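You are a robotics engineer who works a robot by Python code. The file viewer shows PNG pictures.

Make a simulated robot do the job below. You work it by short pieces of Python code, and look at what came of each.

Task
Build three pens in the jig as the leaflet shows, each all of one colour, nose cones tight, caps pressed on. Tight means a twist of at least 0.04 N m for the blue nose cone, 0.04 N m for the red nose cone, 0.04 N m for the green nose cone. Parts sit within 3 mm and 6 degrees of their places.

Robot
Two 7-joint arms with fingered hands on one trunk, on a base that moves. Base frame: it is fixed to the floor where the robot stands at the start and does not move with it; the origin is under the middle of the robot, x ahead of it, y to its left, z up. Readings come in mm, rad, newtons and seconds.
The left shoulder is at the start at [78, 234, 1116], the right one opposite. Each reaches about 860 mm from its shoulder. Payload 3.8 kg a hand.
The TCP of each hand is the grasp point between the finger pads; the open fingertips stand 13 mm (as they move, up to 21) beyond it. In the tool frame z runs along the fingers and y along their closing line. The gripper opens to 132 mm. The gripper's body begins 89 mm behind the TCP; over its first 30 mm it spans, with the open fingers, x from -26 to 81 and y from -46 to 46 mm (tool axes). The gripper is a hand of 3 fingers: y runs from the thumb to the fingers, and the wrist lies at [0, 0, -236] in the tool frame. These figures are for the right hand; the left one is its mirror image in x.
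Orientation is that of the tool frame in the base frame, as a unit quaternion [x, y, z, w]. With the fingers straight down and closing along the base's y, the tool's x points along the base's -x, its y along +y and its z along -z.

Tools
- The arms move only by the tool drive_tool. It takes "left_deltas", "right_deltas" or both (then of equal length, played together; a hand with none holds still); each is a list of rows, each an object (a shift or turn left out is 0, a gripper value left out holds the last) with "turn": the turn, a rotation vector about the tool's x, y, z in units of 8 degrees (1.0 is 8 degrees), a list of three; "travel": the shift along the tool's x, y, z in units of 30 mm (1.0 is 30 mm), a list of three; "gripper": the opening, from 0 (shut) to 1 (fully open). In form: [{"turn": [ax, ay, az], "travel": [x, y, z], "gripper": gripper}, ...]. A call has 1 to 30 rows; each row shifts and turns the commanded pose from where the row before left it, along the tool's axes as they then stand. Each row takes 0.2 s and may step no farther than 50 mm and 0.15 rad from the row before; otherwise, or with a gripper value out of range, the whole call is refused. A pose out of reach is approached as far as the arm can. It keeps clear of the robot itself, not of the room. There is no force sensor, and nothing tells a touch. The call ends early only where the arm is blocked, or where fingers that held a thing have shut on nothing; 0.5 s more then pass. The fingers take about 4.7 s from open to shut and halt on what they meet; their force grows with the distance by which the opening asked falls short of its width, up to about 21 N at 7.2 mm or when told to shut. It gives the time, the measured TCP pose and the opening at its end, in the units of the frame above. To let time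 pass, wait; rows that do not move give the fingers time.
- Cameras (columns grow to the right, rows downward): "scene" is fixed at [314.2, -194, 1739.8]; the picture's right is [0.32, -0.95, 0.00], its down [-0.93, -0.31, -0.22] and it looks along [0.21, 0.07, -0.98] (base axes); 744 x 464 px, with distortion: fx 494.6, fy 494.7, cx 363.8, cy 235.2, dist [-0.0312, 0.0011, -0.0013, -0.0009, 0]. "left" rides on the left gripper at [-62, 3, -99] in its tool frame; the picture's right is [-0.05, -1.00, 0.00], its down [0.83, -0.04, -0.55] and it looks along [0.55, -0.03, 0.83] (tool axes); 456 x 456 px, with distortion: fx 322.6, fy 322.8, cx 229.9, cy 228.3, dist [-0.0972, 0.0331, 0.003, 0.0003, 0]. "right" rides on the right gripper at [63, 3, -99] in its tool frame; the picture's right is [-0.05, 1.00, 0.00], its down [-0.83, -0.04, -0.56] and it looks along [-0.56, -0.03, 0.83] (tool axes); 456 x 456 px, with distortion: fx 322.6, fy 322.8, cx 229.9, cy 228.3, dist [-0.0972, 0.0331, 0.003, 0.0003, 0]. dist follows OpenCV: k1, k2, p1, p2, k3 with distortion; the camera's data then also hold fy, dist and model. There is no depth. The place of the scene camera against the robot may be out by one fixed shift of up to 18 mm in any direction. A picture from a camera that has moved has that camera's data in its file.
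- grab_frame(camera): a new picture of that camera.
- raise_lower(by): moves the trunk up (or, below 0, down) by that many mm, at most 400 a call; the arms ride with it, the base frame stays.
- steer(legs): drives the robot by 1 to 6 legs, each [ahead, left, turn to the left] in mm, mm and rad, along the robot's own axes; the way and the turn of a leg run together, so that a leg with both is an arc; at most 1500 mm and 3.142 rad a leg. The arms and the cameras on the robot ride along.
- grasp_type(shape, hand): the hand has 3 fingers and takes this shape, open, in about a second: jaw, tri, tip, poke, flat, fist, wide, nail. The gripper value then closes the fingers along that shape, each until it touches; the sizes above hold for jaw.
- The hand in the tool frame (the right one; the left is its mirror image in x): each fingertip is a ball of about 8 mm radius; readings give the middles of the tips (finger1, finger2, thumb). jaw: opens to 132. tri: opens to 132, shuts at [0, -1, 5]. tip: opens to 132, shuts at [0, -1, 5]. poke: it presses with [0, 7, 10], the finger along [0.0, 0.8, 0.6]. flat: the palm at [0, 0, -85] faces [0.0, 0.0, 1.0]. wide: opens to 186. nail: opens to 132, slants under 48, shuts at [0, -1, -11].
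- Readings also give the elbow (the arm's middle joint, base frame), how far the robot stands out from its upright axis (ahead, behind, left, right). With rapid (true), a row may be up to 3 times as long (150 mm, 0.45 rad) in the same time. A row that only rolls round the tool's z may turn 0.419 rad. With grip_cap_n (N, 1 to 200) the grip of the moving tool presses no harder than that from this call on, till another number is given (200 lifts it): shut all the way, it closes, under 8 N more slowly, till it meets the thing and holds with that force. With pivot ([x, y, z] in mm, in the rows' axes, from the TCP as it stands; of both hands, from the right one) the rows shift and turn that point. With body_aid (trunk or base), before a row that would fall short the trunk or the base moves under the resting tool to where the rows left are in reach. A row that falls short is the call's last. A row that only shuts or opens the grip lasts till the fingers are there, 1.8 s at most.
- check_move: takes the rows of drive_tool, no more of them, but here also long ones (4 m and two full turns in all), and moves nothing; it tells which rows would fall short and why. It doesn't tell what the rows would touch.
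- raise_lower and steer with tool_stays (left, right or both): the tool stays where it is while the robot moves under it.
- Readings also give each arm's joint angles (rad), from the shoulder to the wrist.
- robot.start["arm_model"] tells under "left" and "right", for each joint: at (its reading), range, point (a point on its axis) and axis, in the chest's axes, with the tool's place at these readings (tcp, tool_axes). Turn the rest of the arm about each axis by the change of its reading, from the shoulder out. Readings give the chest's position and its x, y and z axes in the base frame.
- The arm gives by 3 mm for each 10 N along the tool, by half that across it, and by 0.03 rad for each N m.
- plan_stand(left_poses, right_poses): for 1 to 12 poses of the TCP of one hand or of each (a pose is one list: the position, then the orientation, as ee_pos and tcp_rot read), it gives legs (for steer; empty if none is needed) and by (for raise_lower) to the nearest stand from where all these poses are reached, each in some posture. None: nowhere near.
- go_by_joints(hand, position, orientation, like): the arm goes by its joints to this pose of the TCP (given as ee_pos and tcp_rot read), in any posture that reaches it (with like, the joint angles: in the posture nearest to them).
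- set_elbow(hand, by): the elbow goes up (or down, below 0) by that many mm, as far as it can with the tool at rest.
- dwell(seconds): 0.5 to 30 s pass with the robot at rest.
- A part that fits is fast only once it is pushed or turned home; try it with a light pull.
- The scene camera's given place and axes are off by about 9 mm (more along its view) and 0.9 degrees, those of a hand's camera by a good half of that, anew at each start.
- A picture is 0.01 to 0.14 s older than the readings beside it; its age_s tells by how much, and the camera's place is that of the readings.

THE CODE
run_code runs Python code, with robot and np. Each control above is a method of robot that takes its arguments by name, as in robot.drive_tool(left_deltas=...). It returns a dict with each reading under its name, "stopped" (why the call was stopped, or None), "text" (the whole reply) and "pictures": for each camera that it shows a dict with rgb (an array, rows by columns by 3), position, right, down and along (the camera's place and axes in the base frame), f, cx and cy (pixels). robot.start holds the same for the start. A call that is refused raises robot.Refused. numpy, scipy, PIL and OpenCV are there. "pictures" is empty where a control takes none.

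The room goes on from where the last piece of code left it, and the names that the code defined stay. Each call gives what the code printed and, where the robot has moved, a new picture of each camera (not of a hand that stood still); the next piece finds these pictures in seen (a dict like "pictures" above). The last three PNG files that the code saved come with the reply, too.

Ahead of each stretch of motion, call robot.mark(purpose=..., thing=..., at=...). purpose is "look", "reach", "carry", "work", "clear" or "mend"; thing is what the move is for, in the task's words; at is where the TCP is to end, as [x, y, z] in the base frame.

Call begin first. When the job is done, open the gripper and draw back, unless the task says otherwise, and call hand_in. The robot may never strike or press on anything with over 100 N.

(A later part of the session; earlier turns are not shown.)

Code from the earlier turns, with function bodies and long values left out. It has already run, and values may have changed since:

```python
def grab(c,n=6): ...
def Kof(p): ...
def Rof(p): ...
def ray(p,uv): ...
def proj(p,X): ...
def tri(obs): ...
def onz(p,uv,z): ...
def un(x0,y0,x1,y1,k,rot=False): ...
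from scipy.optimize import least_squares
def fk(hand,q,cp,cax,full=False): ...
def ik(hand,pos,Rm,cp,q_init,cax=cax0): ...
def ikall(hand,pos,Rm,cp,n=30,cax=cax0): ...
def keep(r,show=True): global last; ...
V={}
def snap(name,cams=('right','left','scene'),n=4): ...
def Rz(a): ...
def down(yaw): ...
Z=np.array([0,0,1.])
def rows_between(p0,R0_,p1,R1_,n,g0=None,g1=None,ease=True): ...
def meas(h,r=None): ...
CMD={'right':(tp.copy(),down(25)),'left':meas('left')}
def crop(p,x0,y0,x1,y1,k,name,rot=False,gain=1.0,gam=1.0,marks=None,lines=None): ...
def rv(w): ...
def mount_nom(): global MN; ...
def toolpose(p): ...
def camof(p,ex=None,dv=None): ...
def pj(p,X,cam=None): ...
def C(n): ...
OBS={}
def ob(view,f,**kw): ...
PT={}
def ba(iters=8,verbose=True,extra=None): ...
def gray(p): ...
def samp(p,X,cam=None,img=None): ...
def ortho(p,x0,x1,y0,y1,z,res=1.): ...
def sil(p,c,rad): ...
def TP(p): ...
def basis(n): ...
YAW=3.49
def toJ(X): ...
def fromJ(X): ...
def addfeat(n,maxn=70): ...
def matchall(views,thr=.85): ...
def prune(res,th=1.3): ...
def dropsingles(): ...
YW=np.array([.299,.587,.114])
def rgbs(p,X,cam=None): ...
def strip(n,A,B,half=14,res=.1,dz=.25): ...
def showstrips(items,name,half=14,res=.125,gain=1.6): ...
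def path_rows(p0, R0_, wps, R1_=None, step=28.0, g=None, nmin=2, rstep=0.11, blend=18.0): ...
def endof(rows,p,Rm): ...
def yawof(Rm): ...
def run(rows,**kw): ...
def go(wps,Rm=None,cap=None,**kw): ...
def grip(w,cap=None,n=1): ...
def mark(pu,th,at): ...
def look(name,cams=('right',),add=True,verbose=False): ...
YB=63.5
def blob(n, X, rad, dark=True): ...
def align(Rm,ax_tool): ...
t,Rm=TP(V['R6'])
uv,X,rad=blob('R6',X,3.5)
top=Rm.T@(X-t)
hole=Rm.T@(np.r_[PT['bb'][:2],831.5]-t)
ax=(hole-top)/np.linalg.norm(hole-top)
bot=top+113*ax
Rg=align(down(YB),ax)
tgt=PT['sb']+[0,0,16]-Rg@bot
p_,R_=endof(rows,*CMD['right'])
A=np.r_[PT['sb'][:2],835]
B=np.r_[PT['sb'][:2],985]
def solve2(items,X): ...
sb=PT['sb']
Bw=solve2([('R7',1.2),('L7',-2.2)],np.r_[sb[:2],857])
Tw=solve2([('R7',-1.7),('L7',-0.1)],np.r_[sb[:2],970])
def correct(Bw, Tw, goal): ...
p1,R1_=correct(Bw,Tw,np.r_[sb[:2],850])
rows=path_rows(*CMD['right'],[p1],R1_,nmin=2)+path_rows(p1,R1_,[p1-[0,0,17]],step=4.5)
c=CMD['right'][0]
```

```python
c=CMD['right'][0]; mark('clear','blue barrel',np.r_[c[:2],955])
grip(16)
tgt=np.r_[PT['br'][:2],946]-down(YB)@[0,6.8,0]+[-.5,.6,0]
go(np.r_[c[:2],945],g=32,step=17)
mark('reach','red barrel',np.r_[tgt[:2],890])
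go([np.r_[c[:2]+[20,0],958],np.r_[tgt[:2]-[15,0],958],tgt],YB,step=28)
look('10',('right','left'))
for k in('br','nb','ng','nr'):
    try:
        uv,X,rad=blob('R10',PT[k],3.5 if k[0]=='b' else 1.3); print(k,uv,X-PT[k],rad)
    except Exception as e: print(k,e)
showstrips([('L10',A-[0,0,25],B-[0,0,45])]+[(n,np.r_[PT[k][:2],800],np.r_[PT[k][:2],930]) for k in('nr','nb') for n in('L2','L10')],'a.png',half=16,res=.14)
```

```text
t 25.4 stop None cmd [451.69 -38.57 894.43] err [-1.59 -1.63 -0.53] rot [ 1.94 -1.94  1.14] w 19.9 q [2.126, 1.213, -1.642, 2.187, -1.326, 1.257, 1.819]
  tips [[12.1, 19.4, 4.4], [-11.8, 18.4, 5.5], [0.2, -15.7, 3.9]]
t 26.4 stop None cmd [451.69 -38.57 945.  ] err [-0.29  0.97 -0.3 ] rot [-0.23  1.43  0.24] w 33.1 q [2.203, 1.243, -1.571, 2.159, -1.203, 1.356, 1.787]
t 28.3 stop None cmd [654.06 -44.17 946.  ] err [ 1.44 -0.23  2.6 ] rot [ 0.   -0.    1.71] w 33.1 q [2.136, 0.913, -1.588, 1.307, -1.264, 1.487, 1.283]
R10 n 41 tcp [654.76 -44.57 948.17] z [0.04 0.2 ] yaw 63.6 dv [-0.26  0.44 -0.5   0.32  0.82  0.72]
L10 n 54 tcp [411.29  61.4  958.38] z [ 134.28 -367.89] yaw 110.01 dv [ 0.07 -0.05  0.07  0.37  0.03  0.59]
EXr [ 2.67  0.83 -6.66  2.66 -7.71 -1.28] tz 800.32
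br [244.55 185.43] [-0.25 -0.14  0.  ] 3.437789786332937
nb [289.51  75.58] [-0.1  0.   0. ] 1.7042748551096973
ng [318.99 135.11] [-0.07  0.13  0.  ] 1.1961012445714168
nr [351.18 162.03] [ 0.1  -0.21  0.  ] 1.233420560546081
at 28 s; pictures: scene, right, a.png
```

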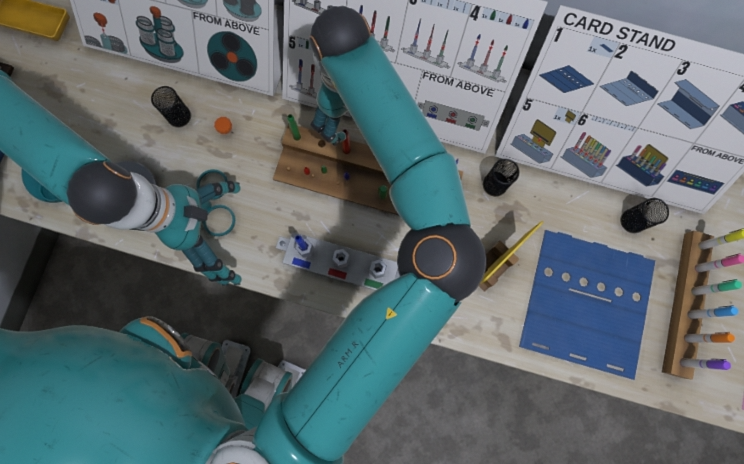

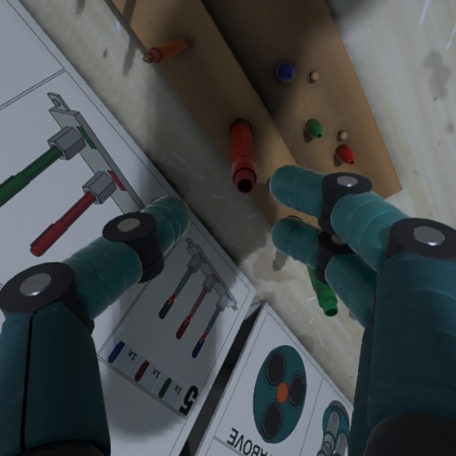

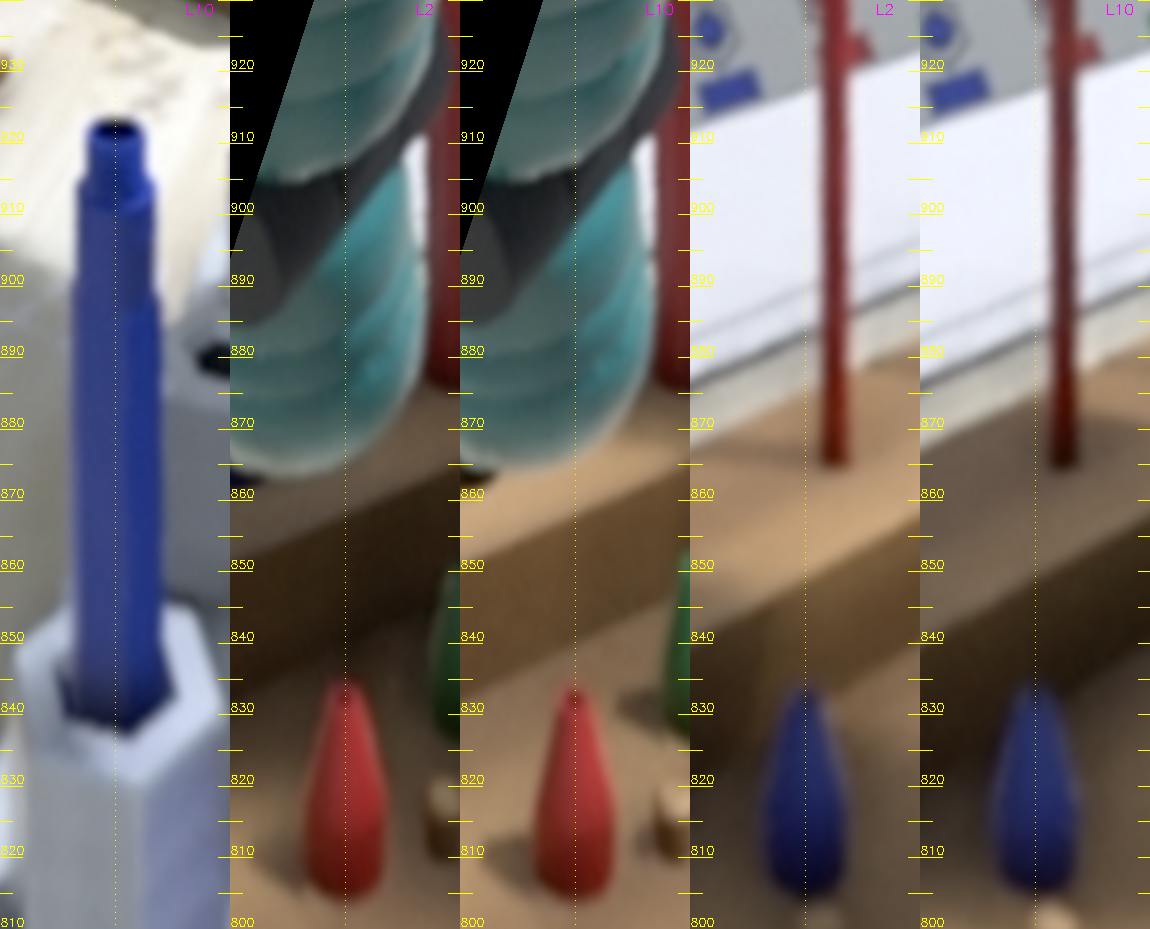

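```python
for k in('br','ng','nr'): OBS[('R10',k)]=(blob('R10',PT[k],3.5 if k[0]=='b' else 1.3)[0],.3)
tgt=np.r_[PT['br'][:2],889]-down(YB)@[0,6.8,0]+[-.6,.5,0]
go(tgt,step=14); grip(0,cap=10,n=2)
look('11',add=False); t,Rm=TP(V['R11']); uv,X,rad=blob('R11',PT['br'],3.5); print(X-PT['br'],rad,'in tool',Rm.T@(X-t),'hole',Rm.T@(np.r_[PT['br'][:2],830]-t))
crop(V['R11'],180,130,320,300,5,'a.png',gain=2,gam=.8);
```

```text
t 29.7 stop None cmd [654.05 -44.46 889.  ] err [ 0.55 -0.04  0.1 ] rot [ 1.05 -1.7   1.71] w 33.1 q [2.063, 0.895, -1.641, 1.342, -1.304, 1.368, 1.304]
t 32.2 stop None cmd [654.05 -44.46 889.  ] err [ 0.75 -0.04  0.3 ] rot [ 2.1  -3.4   1.71] w 2.4 q [2.063, 0.897, -1.641, 1.342, -1.302, 1.368, 1.304]
  tips [[11.6, 9.4, 4.4], [-11.2, 9.4, 5.8], [-0.2, -8.1, 3.4]]
R11 n 17 tcp [654.16 -44.5  889.17] z [2.63 0.44] yaw 63.6 dv [-0.51 -0.16 -0.11 -0.29  0.36  0.37]
EXr [ 2.71  0.82 -6.73  2.55 -7.56 -1.4 ] tz 800.37
[1.52 0.37 0.  ] 3.6585830239416977 in tool [ -0.88   4.89 -31.43] hole [ 0.27  6.28 59.15]
at 32 s; pictures: scene, right, a.png
```

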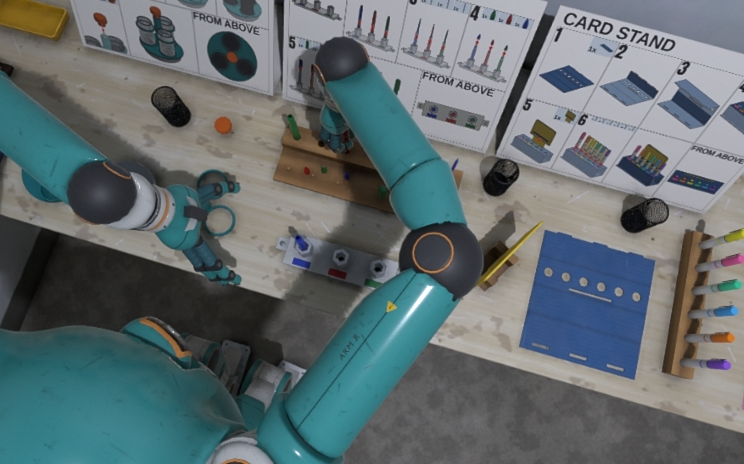

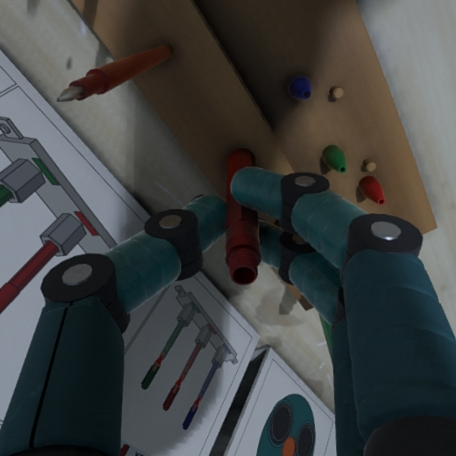

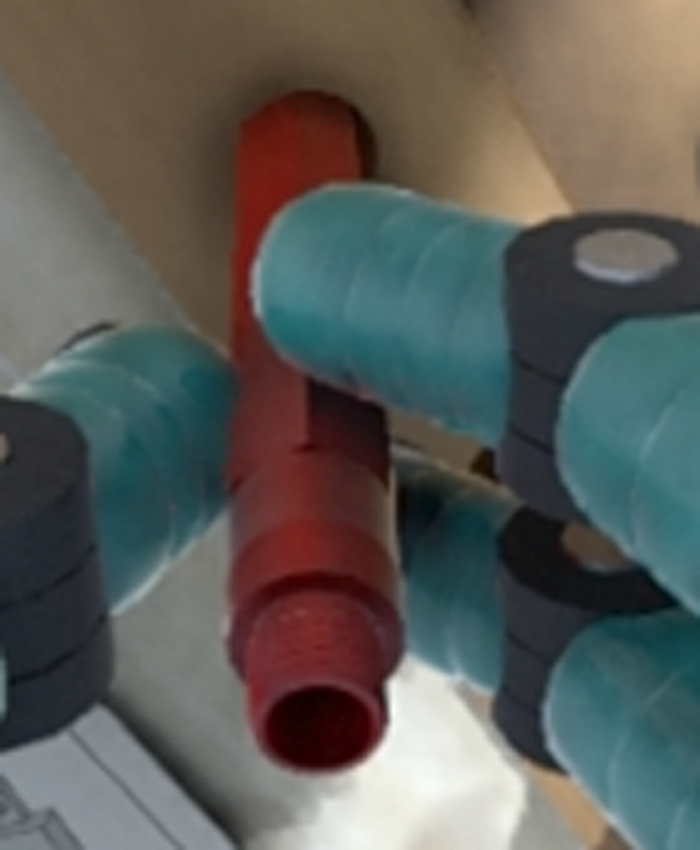

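```python
def edges(n,A,B,rad,col,half=None):
    # centre line offsets of a coloured rod seen in view n, per height
    im,hs,ss,u=strip(n,A,B,half or rad+9,.1,1.); ci='rgb'.index(col); out=[]
    for row,h in zip(im,hs):
        tot=row.sum(1)+15; sc=row[:,ci]/tot if col!='g' else (2*row[:,1]-row[:,0]-row[:,2])/tot
        k=int(round(rad*10)); cs=np.convolve(sc,np.ones(2*k+1),'same'); cs[:k+25]=-9e9; cs[-k-25:]=-9e9; c=cs.argmax(); e=[]
        for sg in(-1,1):
            i0=c+sg*k; fg=row[i0-sg*min(16,k-2)]; bg=row[i0+sg*18]; W=np.outer(YW,YW)*6+np.eye(3)*.25; d=W@(fg-bg)
            idx=i0+sg*np.arange(-min(16,k-2),19); f=(row[idx]-bg)@d/((fg-bg)@d+1e-9); j=np.where((f[:-1]>=.5)&(f[1:]<.5))[0]
            if len(j)==0: break
            j=j[-1]; e.append(ss[idx[j]]+sg*.1*(f[j]-.5)/(f[j]-f[j+1]))
        if len(e)==2: out.append((A[2]+h,(e[0]+e[1])/2,e[1]-e[0]))
    return np.array(out)
def fitline(n,xy,z0,z1,rad,col):
    e=edges(n,np.r_[xy[:2],z0],np.r_[xy[:2],z1],rad,col); zm=(z0+z1)/2
    o=least_squares(lambda x:x[0]+x[1]*(e[:,0]-zm)-e[:,1],[np.median(e[:,1]),0],loss='cauchy',f_scale=.1)
    print(' ',n,'off %.2f slope %.4f width %.2f mad %.2f'%(o.x[0],o.x[1],np.median(e[:,2]),np.median(abs(o.fun))))
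    return lambda z:o.x[0]+o.x[1]*(z-zm)
def carry_barrel(v,k,sk,name):
    t,Rm=TP(V[v]); uv,X,rad=blob(v,PT[k],3.5); top=Rm.T@(X-t); hole=Rm.T@(np.r_[PT[k][:2],812]-t)
    ax=(hole-top)/np.linalg.norm(hole-top); bot=top+112*ax
    Rg=align(down(YB),ax); tgt=PT[sk]+[0,0,14]-Rg@bot; c=CMD['right'][0]
    mark('carry',name,np.r_[tgt[:2],890])
    rows=path_rows(*CMD['right'],[c+[0,0,36]],step=9); p_,R_=endof(rows,*CMD['right'])
    rows+=path_rows(p_,R_,[np.r_[c[:2],962],np.r_[tgt[:2]+[25,5],962],tgt],Rg,step=24,blend=25)
    run(rows)
carry_barrel('R11','br','sr','red barrel')
look('12',('right','left')); sk=PT['sr']; A=np.r_[sk[:2],835];B=np.r_[sk[:2],985]
showstrips([('R12',A,B),('L12',A,B)],'a.png',half=20,res=.14)
fR=fitline('R12',sk,862,892,6.1,'r'); fL=fitline('L12',sk,864,912,6.3,'r')
```

```text
t 35.9 stop None cmd [ 453.7  -107.22  939.26] err [2.6  0.62 0.54] rot [-2.56  3.25 -1.06] w 1.7 q [2.185, 1.445, -1.602, 2.258, -1.312, 1.379, 1.695]
R12 n 33 tcp [ 455.39 -107.33  939.43] z [13.76 -0.07] yaw 63.53 dv [-0.28  0.08  0.14  0.54 -0.09  0.19]
L12 n 43 tcp [411.18  61.49 958.4 ] z [ 134.21 -368.26] yaw 110.03 dv [-0.05 -0.03  0.15  0.07 -0.1   0.19]
EXr [ 2.65  0.97 -6.92  2.5  -7.68 -1.46] tz 800.62
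  R12 off 4.39 slope -0.0361 width 12.43 mad 0.05
  L12 off -3.25 slope 0.0325 width 12.64 mad 0.05
at 36 s; pictures: scene, right, a.png
```

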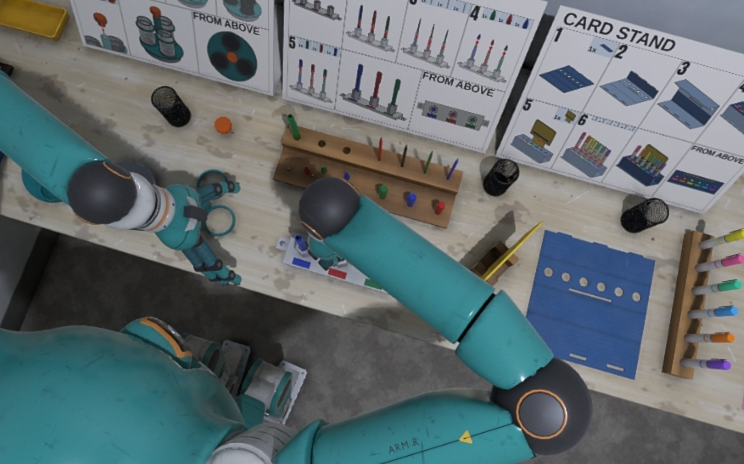

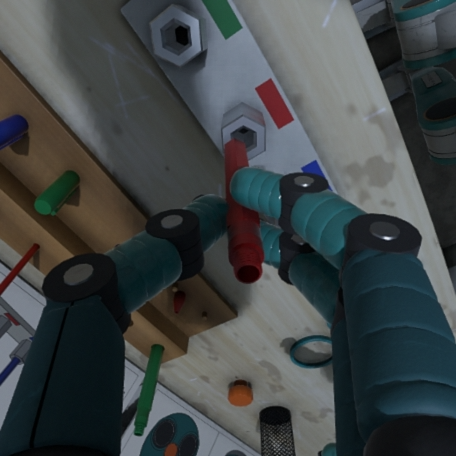

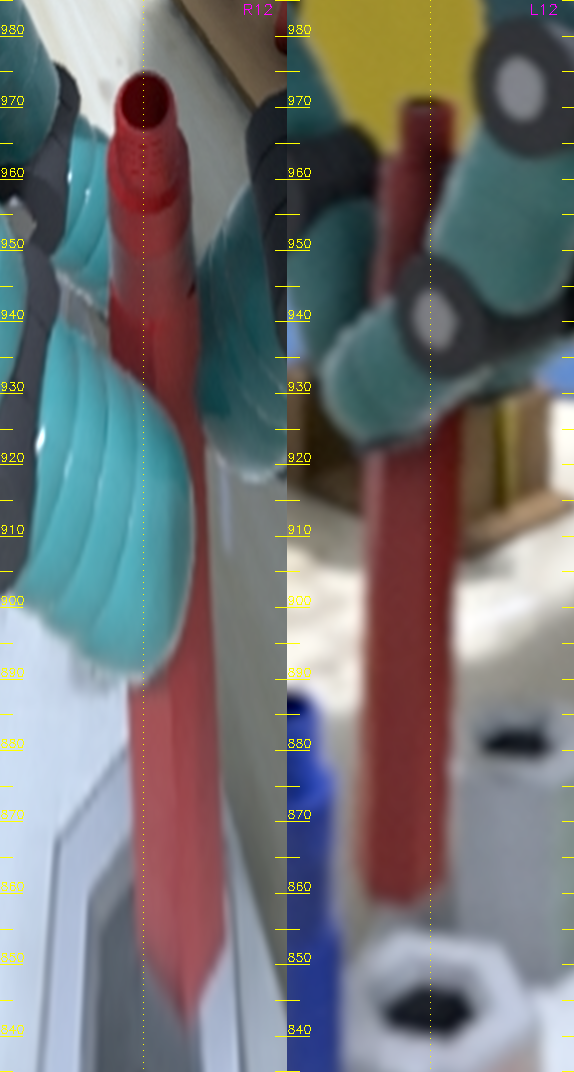

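```python
Bw=solve2([('R12',fR(858.5)),('L12',fL(858.5))],np.r_[sk[:2],858.5]); Tw=solve2([('R12',.3),('L12',-0.4)],np.r_[sk[:2],970.5]); print(Bw-sk,Tw-sk)
p1,R1_=correct(Bw,Tw,np.r_[sk[:2],848.5])
go(p1,R1_,nmin=3)
look('13',('right','left'),add=False); sk=PT['sr']
fR=fitline('R13',sk,852,882,6.1,'r'); fL=fitline('L13',sk,856,904,6.3,'r')
print(solve2([('R13',fR(848.5)),('L13',fL(848.5))],np.r_[sk[:2],848.5])-sk)
showstrips([('R13',A-[0,0,10],B),('L13',A-[0,0,10],B)],'a.png',half=20,res=.14)
```

```text
[ 4.85 -1.57 13.59] [  0.39   0.11 125.59]
t 36.9 stop None cmd [ 452.07 -106.86  929.18] err [-0.37 -0.04 -0.08] rot [ 2.55 -0.68  0.17] w 1.7 q [2.185, 1.442, -1.642, 2.244, -1.293, 1.346, 1.667]
R13 n 31 tcp [ 452.64 -106.67  929.53] z [-22.01  19.11] yaw 63.55 dv [ 0.54  0.02 -0.19 -1.07 -0.36 -0.28]
L13 n 44 tcp [411.12  61.27 958.48] z [ 134.39 -368.22] yaw 110.01 dv [ 0.01 -0.04  0.08  0.24 -0.1   0.6 ]
EXr [ 2.72  0.88 -6.81  2.55 -7.89 -1.23] tz 800.43
  R13 off -0.68 slope -0.0073 width 12.54 mad 0.16
  L13 off 0.59 slope 0.0015 width 12.71 mad 0.04
[-0.58  0.04  3.76]
at 37 s; pictures: scene, right, a.png
```

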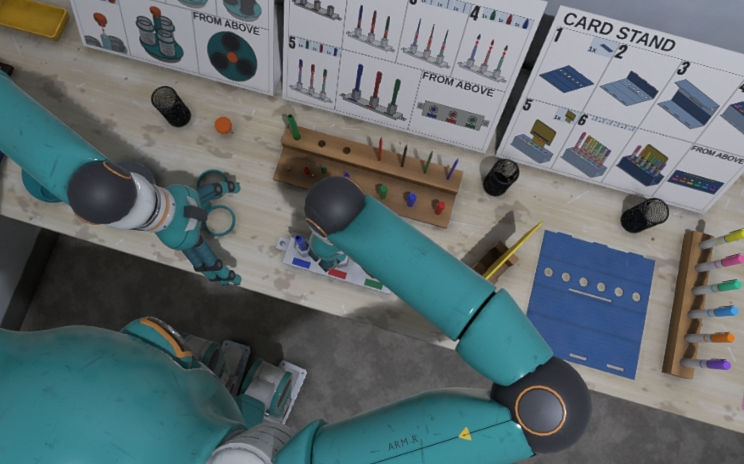

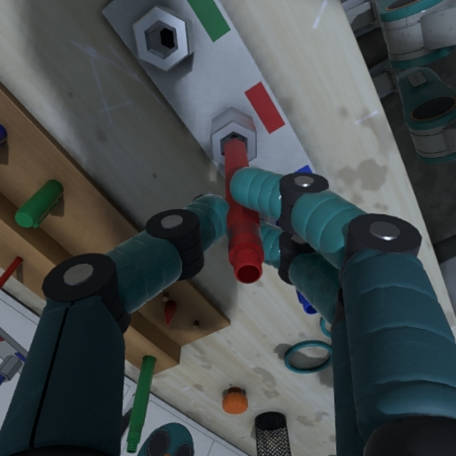

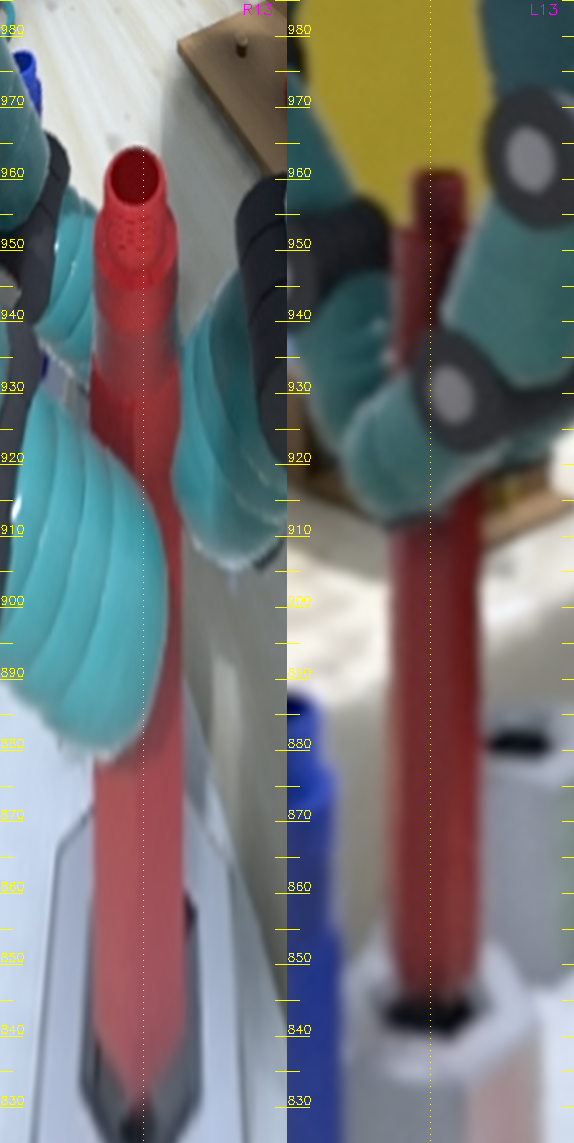

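```python
c=CMD['right'][0]
go([c+[.7,0,-3],c+[.9,0,-41]],step=4.5)
look('14',('right','left'),add=False)
showstrips([('R14',A-[0,0,10],B-[0,0,40]),('L14',A-[0,0,10],B-[0,0,40])],'a.png',half=20,res=.14)
```

```text
t 39.2 stop None cmd [ 452.97 -106.86  888.18] err [-0.17  0.76  1.12] rot [ 0.86 -1.76  1.88] w 2.2 q [2.096, 1.412, -1.674, 2.253, -1.396, 1.272, 1.695]
R14 n 28 tcp [ 453.65 -106.36  889.57] z [-20.46  18.93] yaw 63.56 dv [ 0.12 -0.07  0.35  0.08  0.16 -0.76]
L14 n 41 tcp [410.92  61.6  958.52] z [ 134.58 -368.55] yaw 110.0 dv [ 0.   -0.07  0.17  0.1  -0.2   0.54]
EXr [ 2.77  0.87 -6.84  2.6  -8.04 -1.  ] tz 800.35
at 39 s; pictures: scene, right, a.png
```

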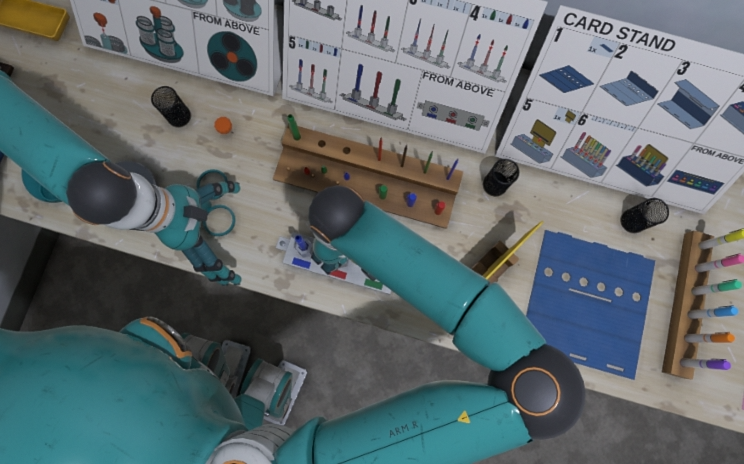

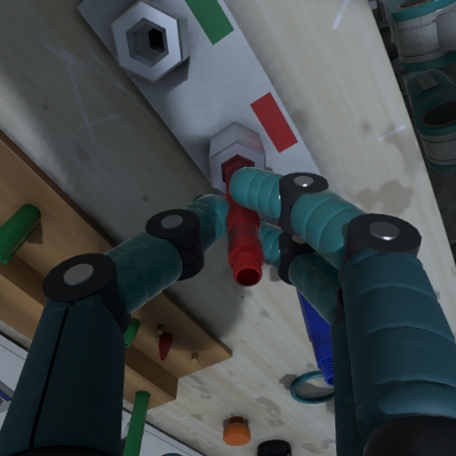

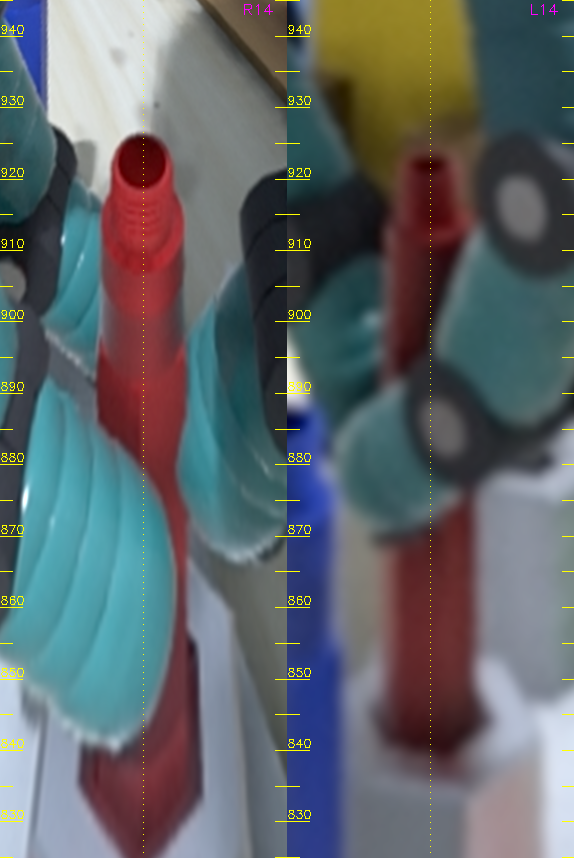

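```python
def chain(*segs):
    p,Rm=CMD['right']; rows=[]
    for wps,R1_,kw in segs:
        if np.ndim(wps)==1: wps=[wps]
        if R1_ is not None and np.ndim(R1_)==0: R1_=down(R1_)
        rr=path_rows(p,Rm,wps,R1_,**kw); rows+=rr; p,Rm=endof(rr,p,Rm)
    return rows
c=CMD['right'][0]; mark('clear','red barrel',np.r_[c[:2],958])
grip(16)
go(np.r_[c[:2],942],g=30,step=17)
tgt=np.r_[PT['bg'][:2],889]-down(YB)@[0,5.6,0]+[-.4,.2,0]
mark('reach','green barrel',tgt)
run(chain(([np.r_[c[:2]+[10,5],958],np.r_[tgt[:2]-[10,8],958],np.r_[tgt[:2],942]],YB,dict(step=28)),(tgt,None,dict(step=12))))
look('15',add=True); t,Rm=TP(V['R15']); uv,X,rad=blob('R15',PT['bg'],3.5); e=Rm.T@(X-t); print(X-PT['bg'],rad,'in tool',e)
assert abs(e[0])<1.5 and abs(e[1]-5.6)<1.5
grip(0,cap=10,n=2)
look('16',add=False); t,Rm=TP(V['R16']); uv,X,rad=blob('R16',PT['bg'],3.5); print(X-PT['bg'],rad,'in tool',Rm.T@(X-t))
```

```text
t 40.5 stop None cmd [ 452.97 -106.86  888.18] err [-0.07 -0.04 -0.48] rot [ 0.85 -1.74  0.18] w 16.2 q [2.094, 1.41, -1.677, 2.255, -1.401, 1.271, 1.696]
  tips [[12.4, 16.7, 5.0], [-12.0, 16.0, 4.6], [0.2, -17.0, 4.3]]
t 41.7 stop None cmd [ 452.97 -106.86  942.  ] err [ 0.13 -0.54  0.1 ] rot [ 0.21 -4.52  1.86] w 29.0 q [2.182, 1.452, -1.597, 2.238, -1.267, 1.384, 1.662]
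t 45.0 stop None cmd [646.85  55.66 889.  ] err [0.75 0.94 1.  ] rot [ 1.05 -1.7   1.71] w 29.1 q [2.101, 0.658, -1.625, 1.215, -1.288, 1.384, 1.422]
R15 n 15 tcp [647.71  55.69 890.02] z [ 0.06 -0.3 ] yaw 63.59 dv [-0.32 -0.48 -0.55 -0.48  0.41  0.01]
EXr [ 2.83  0.9  -6.91  2.55 -8.05 -1.17] tz 800.43
[0.23 0.29 0.  ] 3.691513473400258 in tool [  0.     5.85 -30.68]
t 46.9 stop None cmd [646.85  55.66 889.  ] err [0.65 0.94 0.8 ] rot [ 1.05 -1.7   1.71] w 1.8 q [2.1, 0.66, -1.625, 1.215, -1.288, 1.384, 1.422]
  tips [[12.2, 7.9, 5.0], [-11.4, 7.3, 5.6], [-0.2, -10.1, 3.7]]
R16 n 15 tcp [647.63  55.75 889.92] z [0.15 0.13] yaw 63.58 dv [-0.22 -0.45 -0.37 -0.39  0.28 -0.09]
EXr [ 2.86  0.9  -6.92  2.49 -8.04 -1.23] tz 800.45
[2.83 0.95 0.  ] 3.7276865395640164 in tool [ -1.77   3.73 -30.8 ]
at 47 s; pictures: scene, right
```

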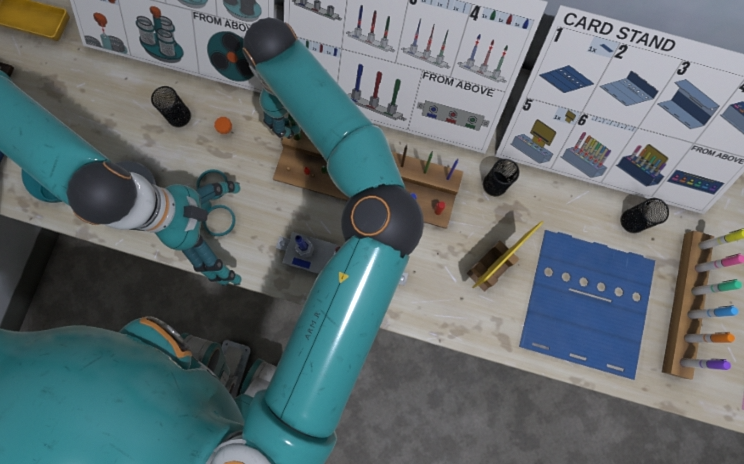

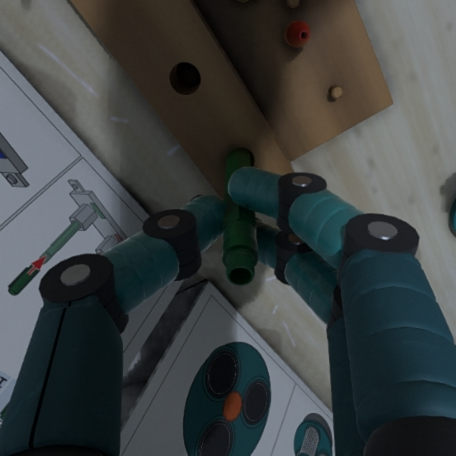

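```python
carry_barrel('R16','bg','sg','green barrel')
look('17',('right','left')); sk=PT['sg']; A=np.r_[sk[:2],835];B=np.r_[sk[:2],985]
showstrips([('R17',A,B),('L17',A,B)],'a.png',half=20,res=.14)
fR=fitline('R17',sk,862,890,6.1,'g'); fL=fitline('L17',sk,864,912,6.3,'g')
```

```text
t 51.5 stop None cmd [ 456.66 -176.89  940.05] err [-1.96 -1.01  0.25] rot [-2.34  4.28  1.7 ] w 1.5 q [2.149, 1.66, -1.623, 2.255, -1.325, 1.395, 1.473]
R17 n 30 tcp [ 455.27 -177.41  940.34] z [22.18  6.53] yaw 63.56 dv [ 0.02  0.03 -0.08 -0.59  0.56 -1.07]
L17 n 47 tcp [411.25  61.62 957.96] z [ 134.31 -368.39] yaw 110.01 dv [ 0.04 -0.06  0.08  0.17 -0.09  0.62]
EXr [ 2.83  0.93 -6.99  2.68 -8.11 -1.16] tz 800.5
  R17 off 2.10 slope -0.0439 width 12.98 mad 0.15
  L17 off -0.10 slope 0.0127 width 13.32 mad 0.29
at 52 s; pictures: scene, right, a.png
```

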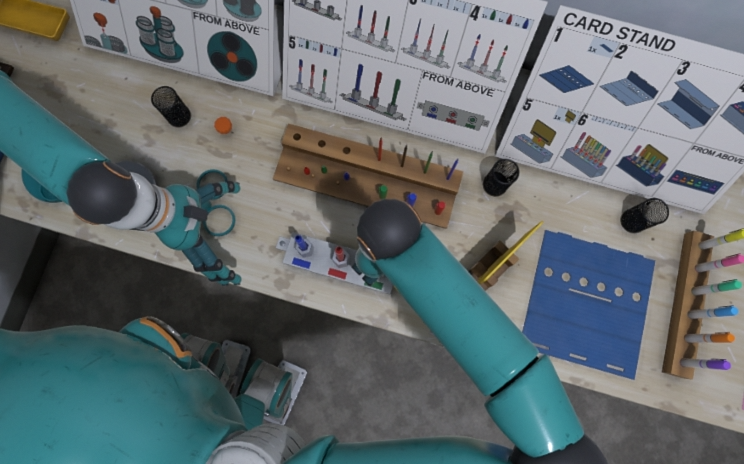

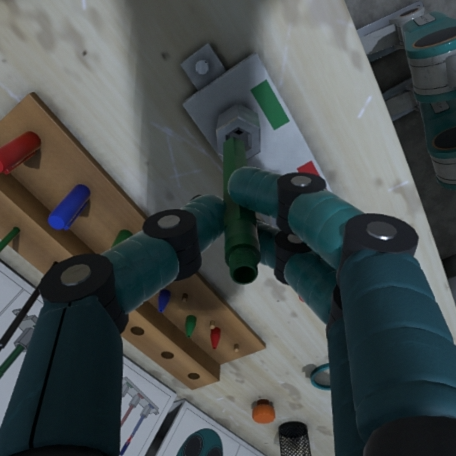

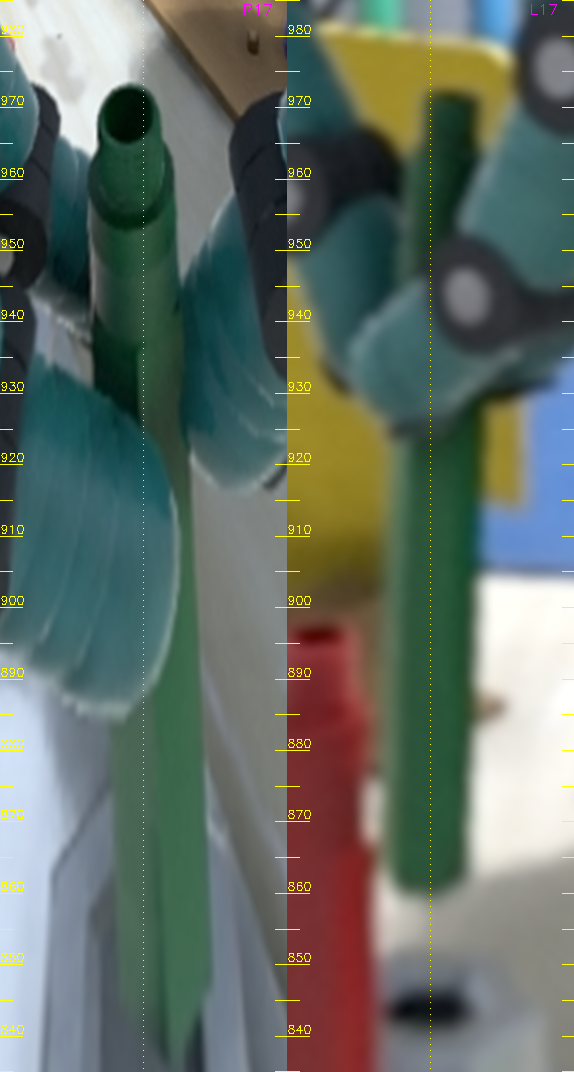

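```python
Bw=solve2([('R17',2.85),('L17',-.6)],np.r_[sk[:2],859.5]); Tw=solve2([('R17',-2.1),('L17',2.6)],np.r_[sk[:2],971.5]); print(Bw-sk,Tw-sk)
p1,R1_=correct(Bw,Tw,np.r_[sk[:2],848.5]); err=TP(V['R17'])[0]-CMD['right'][0]
go(p1+.6*np.r_[err[:2]-[.5,.2],0],R1_,nmin=3)
look('18',('right','left'),add=False); sk=PT['sg']
fR=fitline('R18',sk,852,878,6.1,'g'); fL=fitline('L18',sk,856,904,6.3,'g')
print(solve2([('R18',fR(848.5)),('L18',fL(848.5))],np.r_[sk[:2],848.5])-sk)
showstrips([('R18',A-[0,0,10],B),('L18',A-[0,0,10],B)],'a.png',half=20,res=.14)
```

```text
[ 1.42 -3.3  14.64] [ -2.59  -0.34 126.64]
t 52.5 stop None cmd [ 456.99 -176.15  928.91] err [ 0.01 -1.15  0.09] rot [ 1.69 -0.96  2.19] w 1.5 q [2.114, 1.655, -1.632, 2.222, -1.306, 1.365, 1.431]
R18 n 30 tcp [ 457.   -177.44  928.87] z [-10.37  37.1 ] yaw 63.6 dv [-0.06  0.59 -0.01 -0.02  0.98 -0.23]
L18 n 51 tcp [411.17  61.53 957.97] z [ 134.19 -368.48] yaw 110.0 dv [-0.04 -0.05  0.1   0.16 -0.08  0.46]
EXr [ 2.79  0.83 -6.78  2.79 -7.99 -1.28] tz 800.19
  R18 off 0.99 slope -0.0076 width 12.75 mad 0.10
  L18 off -0.46 slope -0.0168 width 12.80 mad 0.17
[ 0.38 -1.86  3.93]
at 53 s; pictures: scene, right, a.png
```

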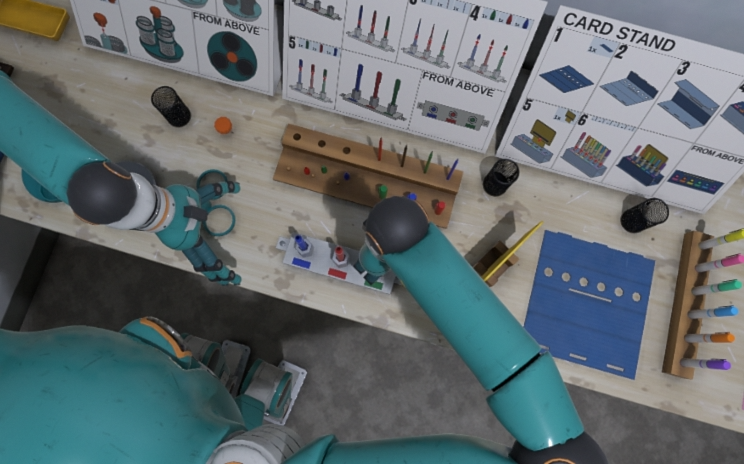

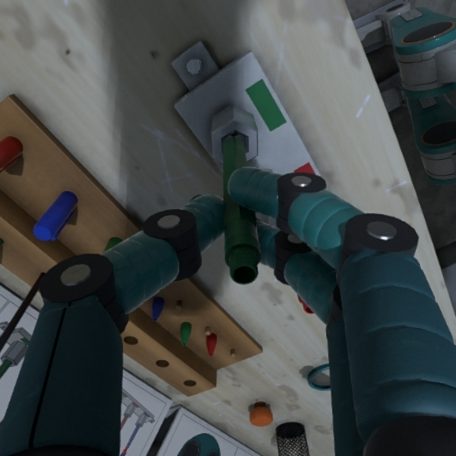

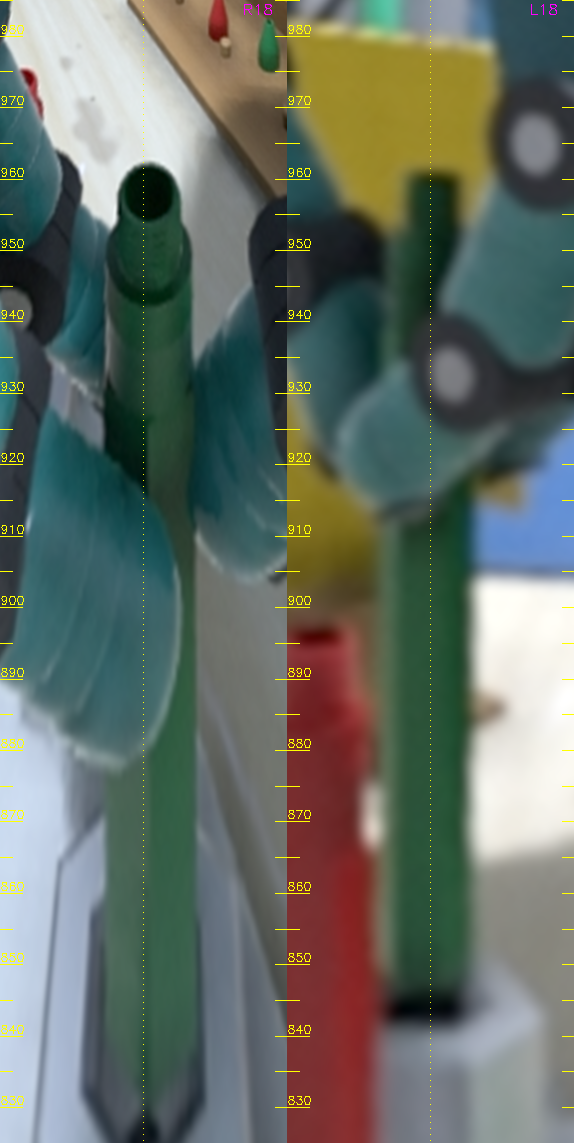

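```python
c=CMD['right'][0]
run(chain((c+[-.3,1.6,-2],None,dict(nmin=1)),(c+[-.3,1.3,-41],None,dict(step=4.5))))
look('19',('right','left'),add=False)
showstrips([('R19',A-[0,0,10],B-[0,0,40]),('L19',A-[0,0,10],B-[0,0,40])],'a.png',half=20,res=.14)
```

```text
t 54.8 stop None cmd [ 456.69 -174.85  887.91] err [-0.79 -0.05  2.29] rot [ 1.7  -0.93  0.49] w 1.5 q [2.025, 1.621, -1.662, 2.238, -1.4, 1.276, 1.463]
R19 n 15 tcp [ 456.77 -175.17  889.82] z [-8.48 36.31] yaw 63.58 dv [ 0.39  0.16 -0.13 -0.35 -0.15 -0.45]
L19 n 45 tcp [410.9   61.63 958.21] z [ 134.76 -368.54] yaw 109.99 dv [ 0.08 -0.05  0.08  0.2  -0.31  0.55]
EXr [ 2.82  0.79 -6.63  2.84 -8.13 -1.12] tz 800.0
at 55 s; pictures: scene, right, a.png
```

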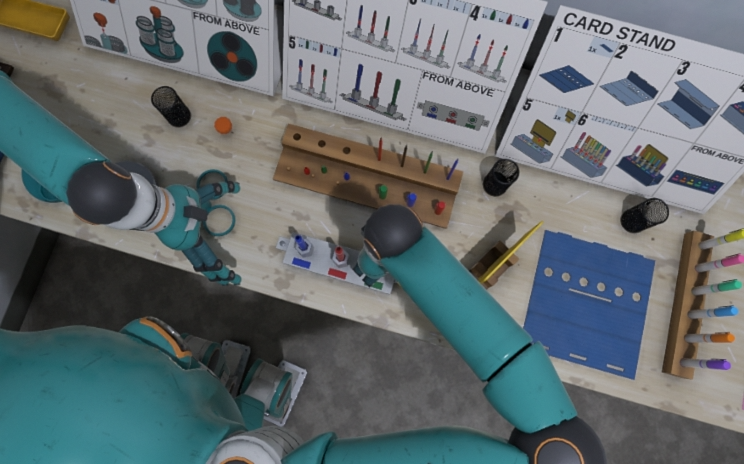

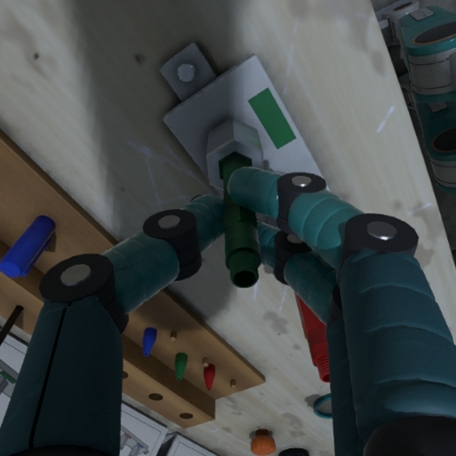

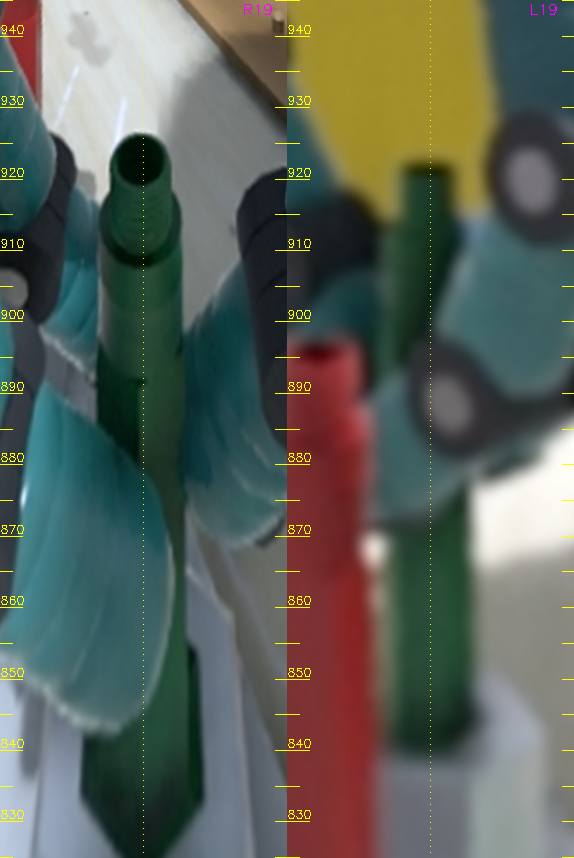

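```python
rowd=Rz(YAW)@[0,-1,0]
RF={}
for col,i in(('r',0),('g',2),('b',3)):
    X=PT['rr']+rowd*45*i
    for it in range(2):
        fs_={n:fitline(n,X,840,900,2.5,col) for n in(['R0','R1','L2']+(['R2'] if col=='r' else []))}
        X=solve2([(n,f(870)) for n,f in fs_.items()],np.r_[X[:2],870])
    RF[col]=X; print(col,X)
showstrips([(n,np.r_[RF[c_][:2],820],np.r_[RF[c_][:2],945]) for c_,n in(('r','R11'),('r','L10'),('g','R1'),('g','L10'),('b','R1'),('b','L10'))],'a.png',half=12)
```

```text
R0 off 0.28 slope 0.0025 width 4.94 mad 0.04
  R1 off 0.23 slope 0.0007 width 4.97 mad 0.08
  L2 off -0.11 slope -0.0015 width 4.70 mad 0.05
  R2 off -0.33 slope 0.0077 width 4.71 mad 0.04
  R0 off -0.03 slope 0.0026 width 4.93 mad 0.04
  R1 off 0.02 slope 0.0006 width 4.97 mad 0.08
  L2 off 0.06 slope -0.0015 width 4.71 mad 0.04
  R2 off -0.05 slope 0.0076 width 4.72 mad 0.04
r [ 652.69 -106.81  870.  ]
  R0 off 0.23 slope 0.0044 width 4.87 mad 0.04
  R1 off 0.16 slope 0.0033 width 5.12 mad 0.06
  L2 off -0.07 slope 0.0006 width 4.79 mad 0.30
  R0 off -0.01 slope 0.0047 width 4.87 mad 0.04
  R1 off 0.01 slope 0.0032 width 5.12 mad 0.05
  L2 off -0.00 slope 0.0004 width 4.75 mad 0.28
g [ 657.98 -196.67  870.  ]
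  R0 off 0.22 slope -0.0050 width 4.83 mad 0.04
  R1 off 0.15 slope 0.0028 width 4.89 mad 0.04
  L2 off -0.19 slope -0.0001 width 4.52 mad 0.08
  R0 off -0.03 slope -0.0047 width 4.83 mad 0.03
  R1 off 0.04 slope 0.0027 width 4.89 mad 0.04
  L2 off -0.01 slope 0.0004 width 4.52 mad 0.06
b [ 660.86 -241.64  870.  ]
at 55 s; pictures: a.png
```

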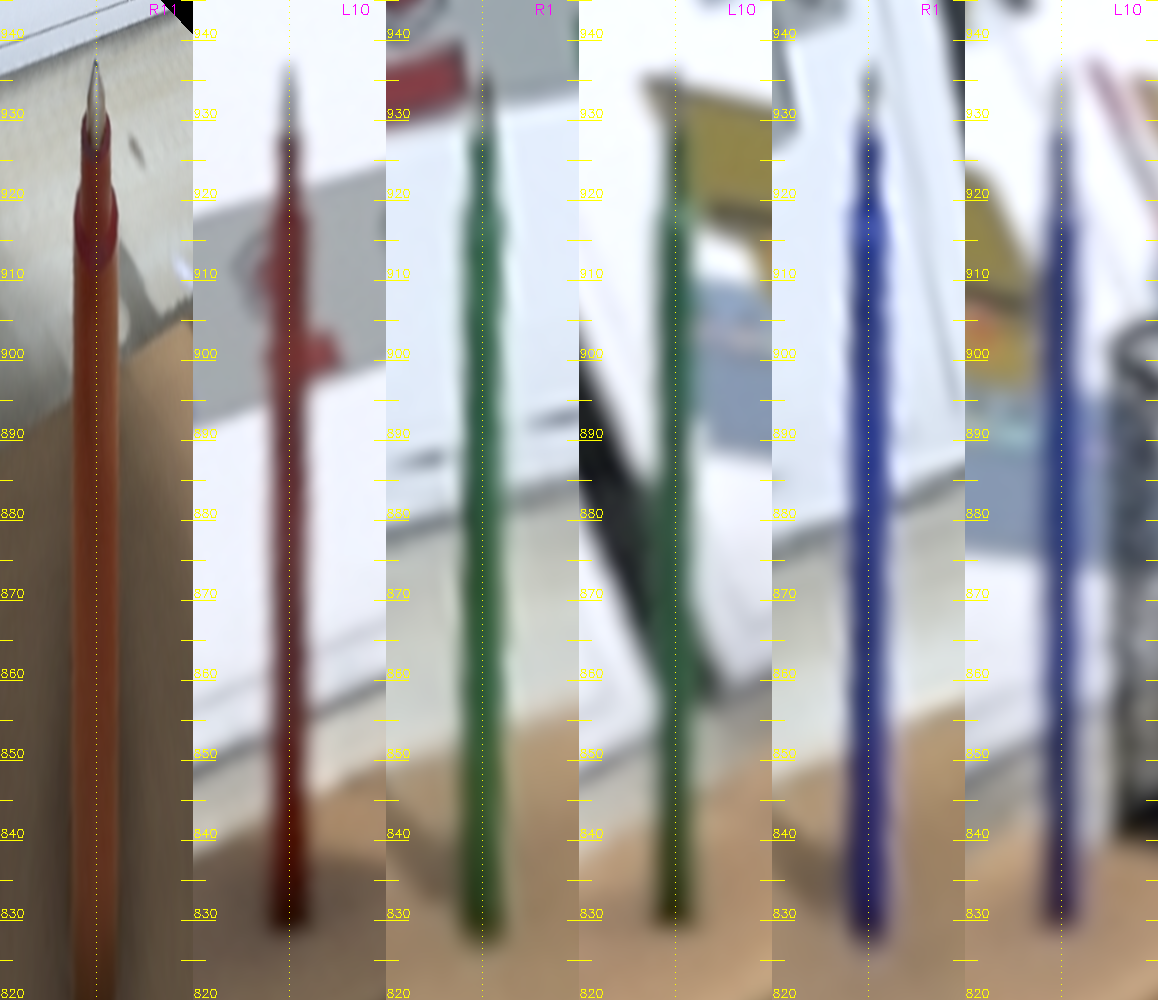

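```python
c=CMD['right'][0]; mark('clear','green barrel',np.r_[c[:2],958])
grip(16)
go(np.r_[c[:2],942],g=20,step=17)
PIN=np.array([6.3,0,4.5])
tgt=np.r_[RF['r'][:2],910.5]-down(YB)@PIN+[-.6,0,0]
mark('reach','red refill',tgt)
run(chain(([np.r_[c[:2]+[15,5],968],np.r_[tgt[:2]-[10,3],972],np.r_[tgt[:2],956]],YB,dict(step=28)),(tgt,None,dict(step=10))))
look('20',('right','left')); t,Rm=TP(V['R20']); print('in tool',Rm.T@(np.r_[RF['r'][:2],910.5]-t), last['right_fingertips'])
showstrips([(n,np.r_[RF['r'][:2],825],np.r_[RF['r'][:2],950]) for n in('R20','L20')]+[('L20',np.r_[PT[k][:2],825],np.r_[PT[k][:2],950]) for k in('sb','sr','sg')],'a.png',half=16)
```

```text
t 56.1 stop None cmd [ 456.69 -174.85  887.91] err [-1.29 -0.05  0.09] rot [-0.38  2.43  3.31] w 18.6 q [2.021, 1.62, -1.665, 2.239, -1.405, 1.272, 1.464]
  tips [[12.0, 16.2, 5.0], [-12.2, 16.2, 5.1], [0.0, -17.1, 3.5]]
t 57.3 stop None cmd [ 456.69 -174.85  942.  ] err [-0.29 -1.15 -1.2 ] rot [ 1.71 -1.01  4.94] w 21.9 q [2.131, 1.655, -1.616, 2.218, -1.283, 1.391, 1.433]
t 60.6 stop None cmd [ 654.91 -101.18  915.  ] err [-0.31 -0.42  0.6 ] rot [ 2.1  -3.4   1.71] w 21.9 q [2.077, 1.026, -1.639, 1.368, -1.283, 1.407, 1.204]
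R20 n 34 tcp [ 654.63 -101.31  915.62] z [3.21 0.74] yaw 63.55 dv [ 0.55 -0.02 -0.09 -0.47 -0.51 -0.56]
L20 n 44 tcp [411.18  61.64 957.98] z [ 134.25 -368.61] yaw 109.99 dv [-0.03  0.    0.06  0.08 -0.11  0.41]
EXr [ 2.81  0.8  -6.57  2.88 -8.25 -1.01] tz 799.99
in tool [ 5.8  -0.71  5.11] [[11.7, 18.4, 5.2], [-11.5, 17.5, 4.5], [0.0, -18.8, 4.0]]
at 61 s; pictures: scene, right, a.png
```

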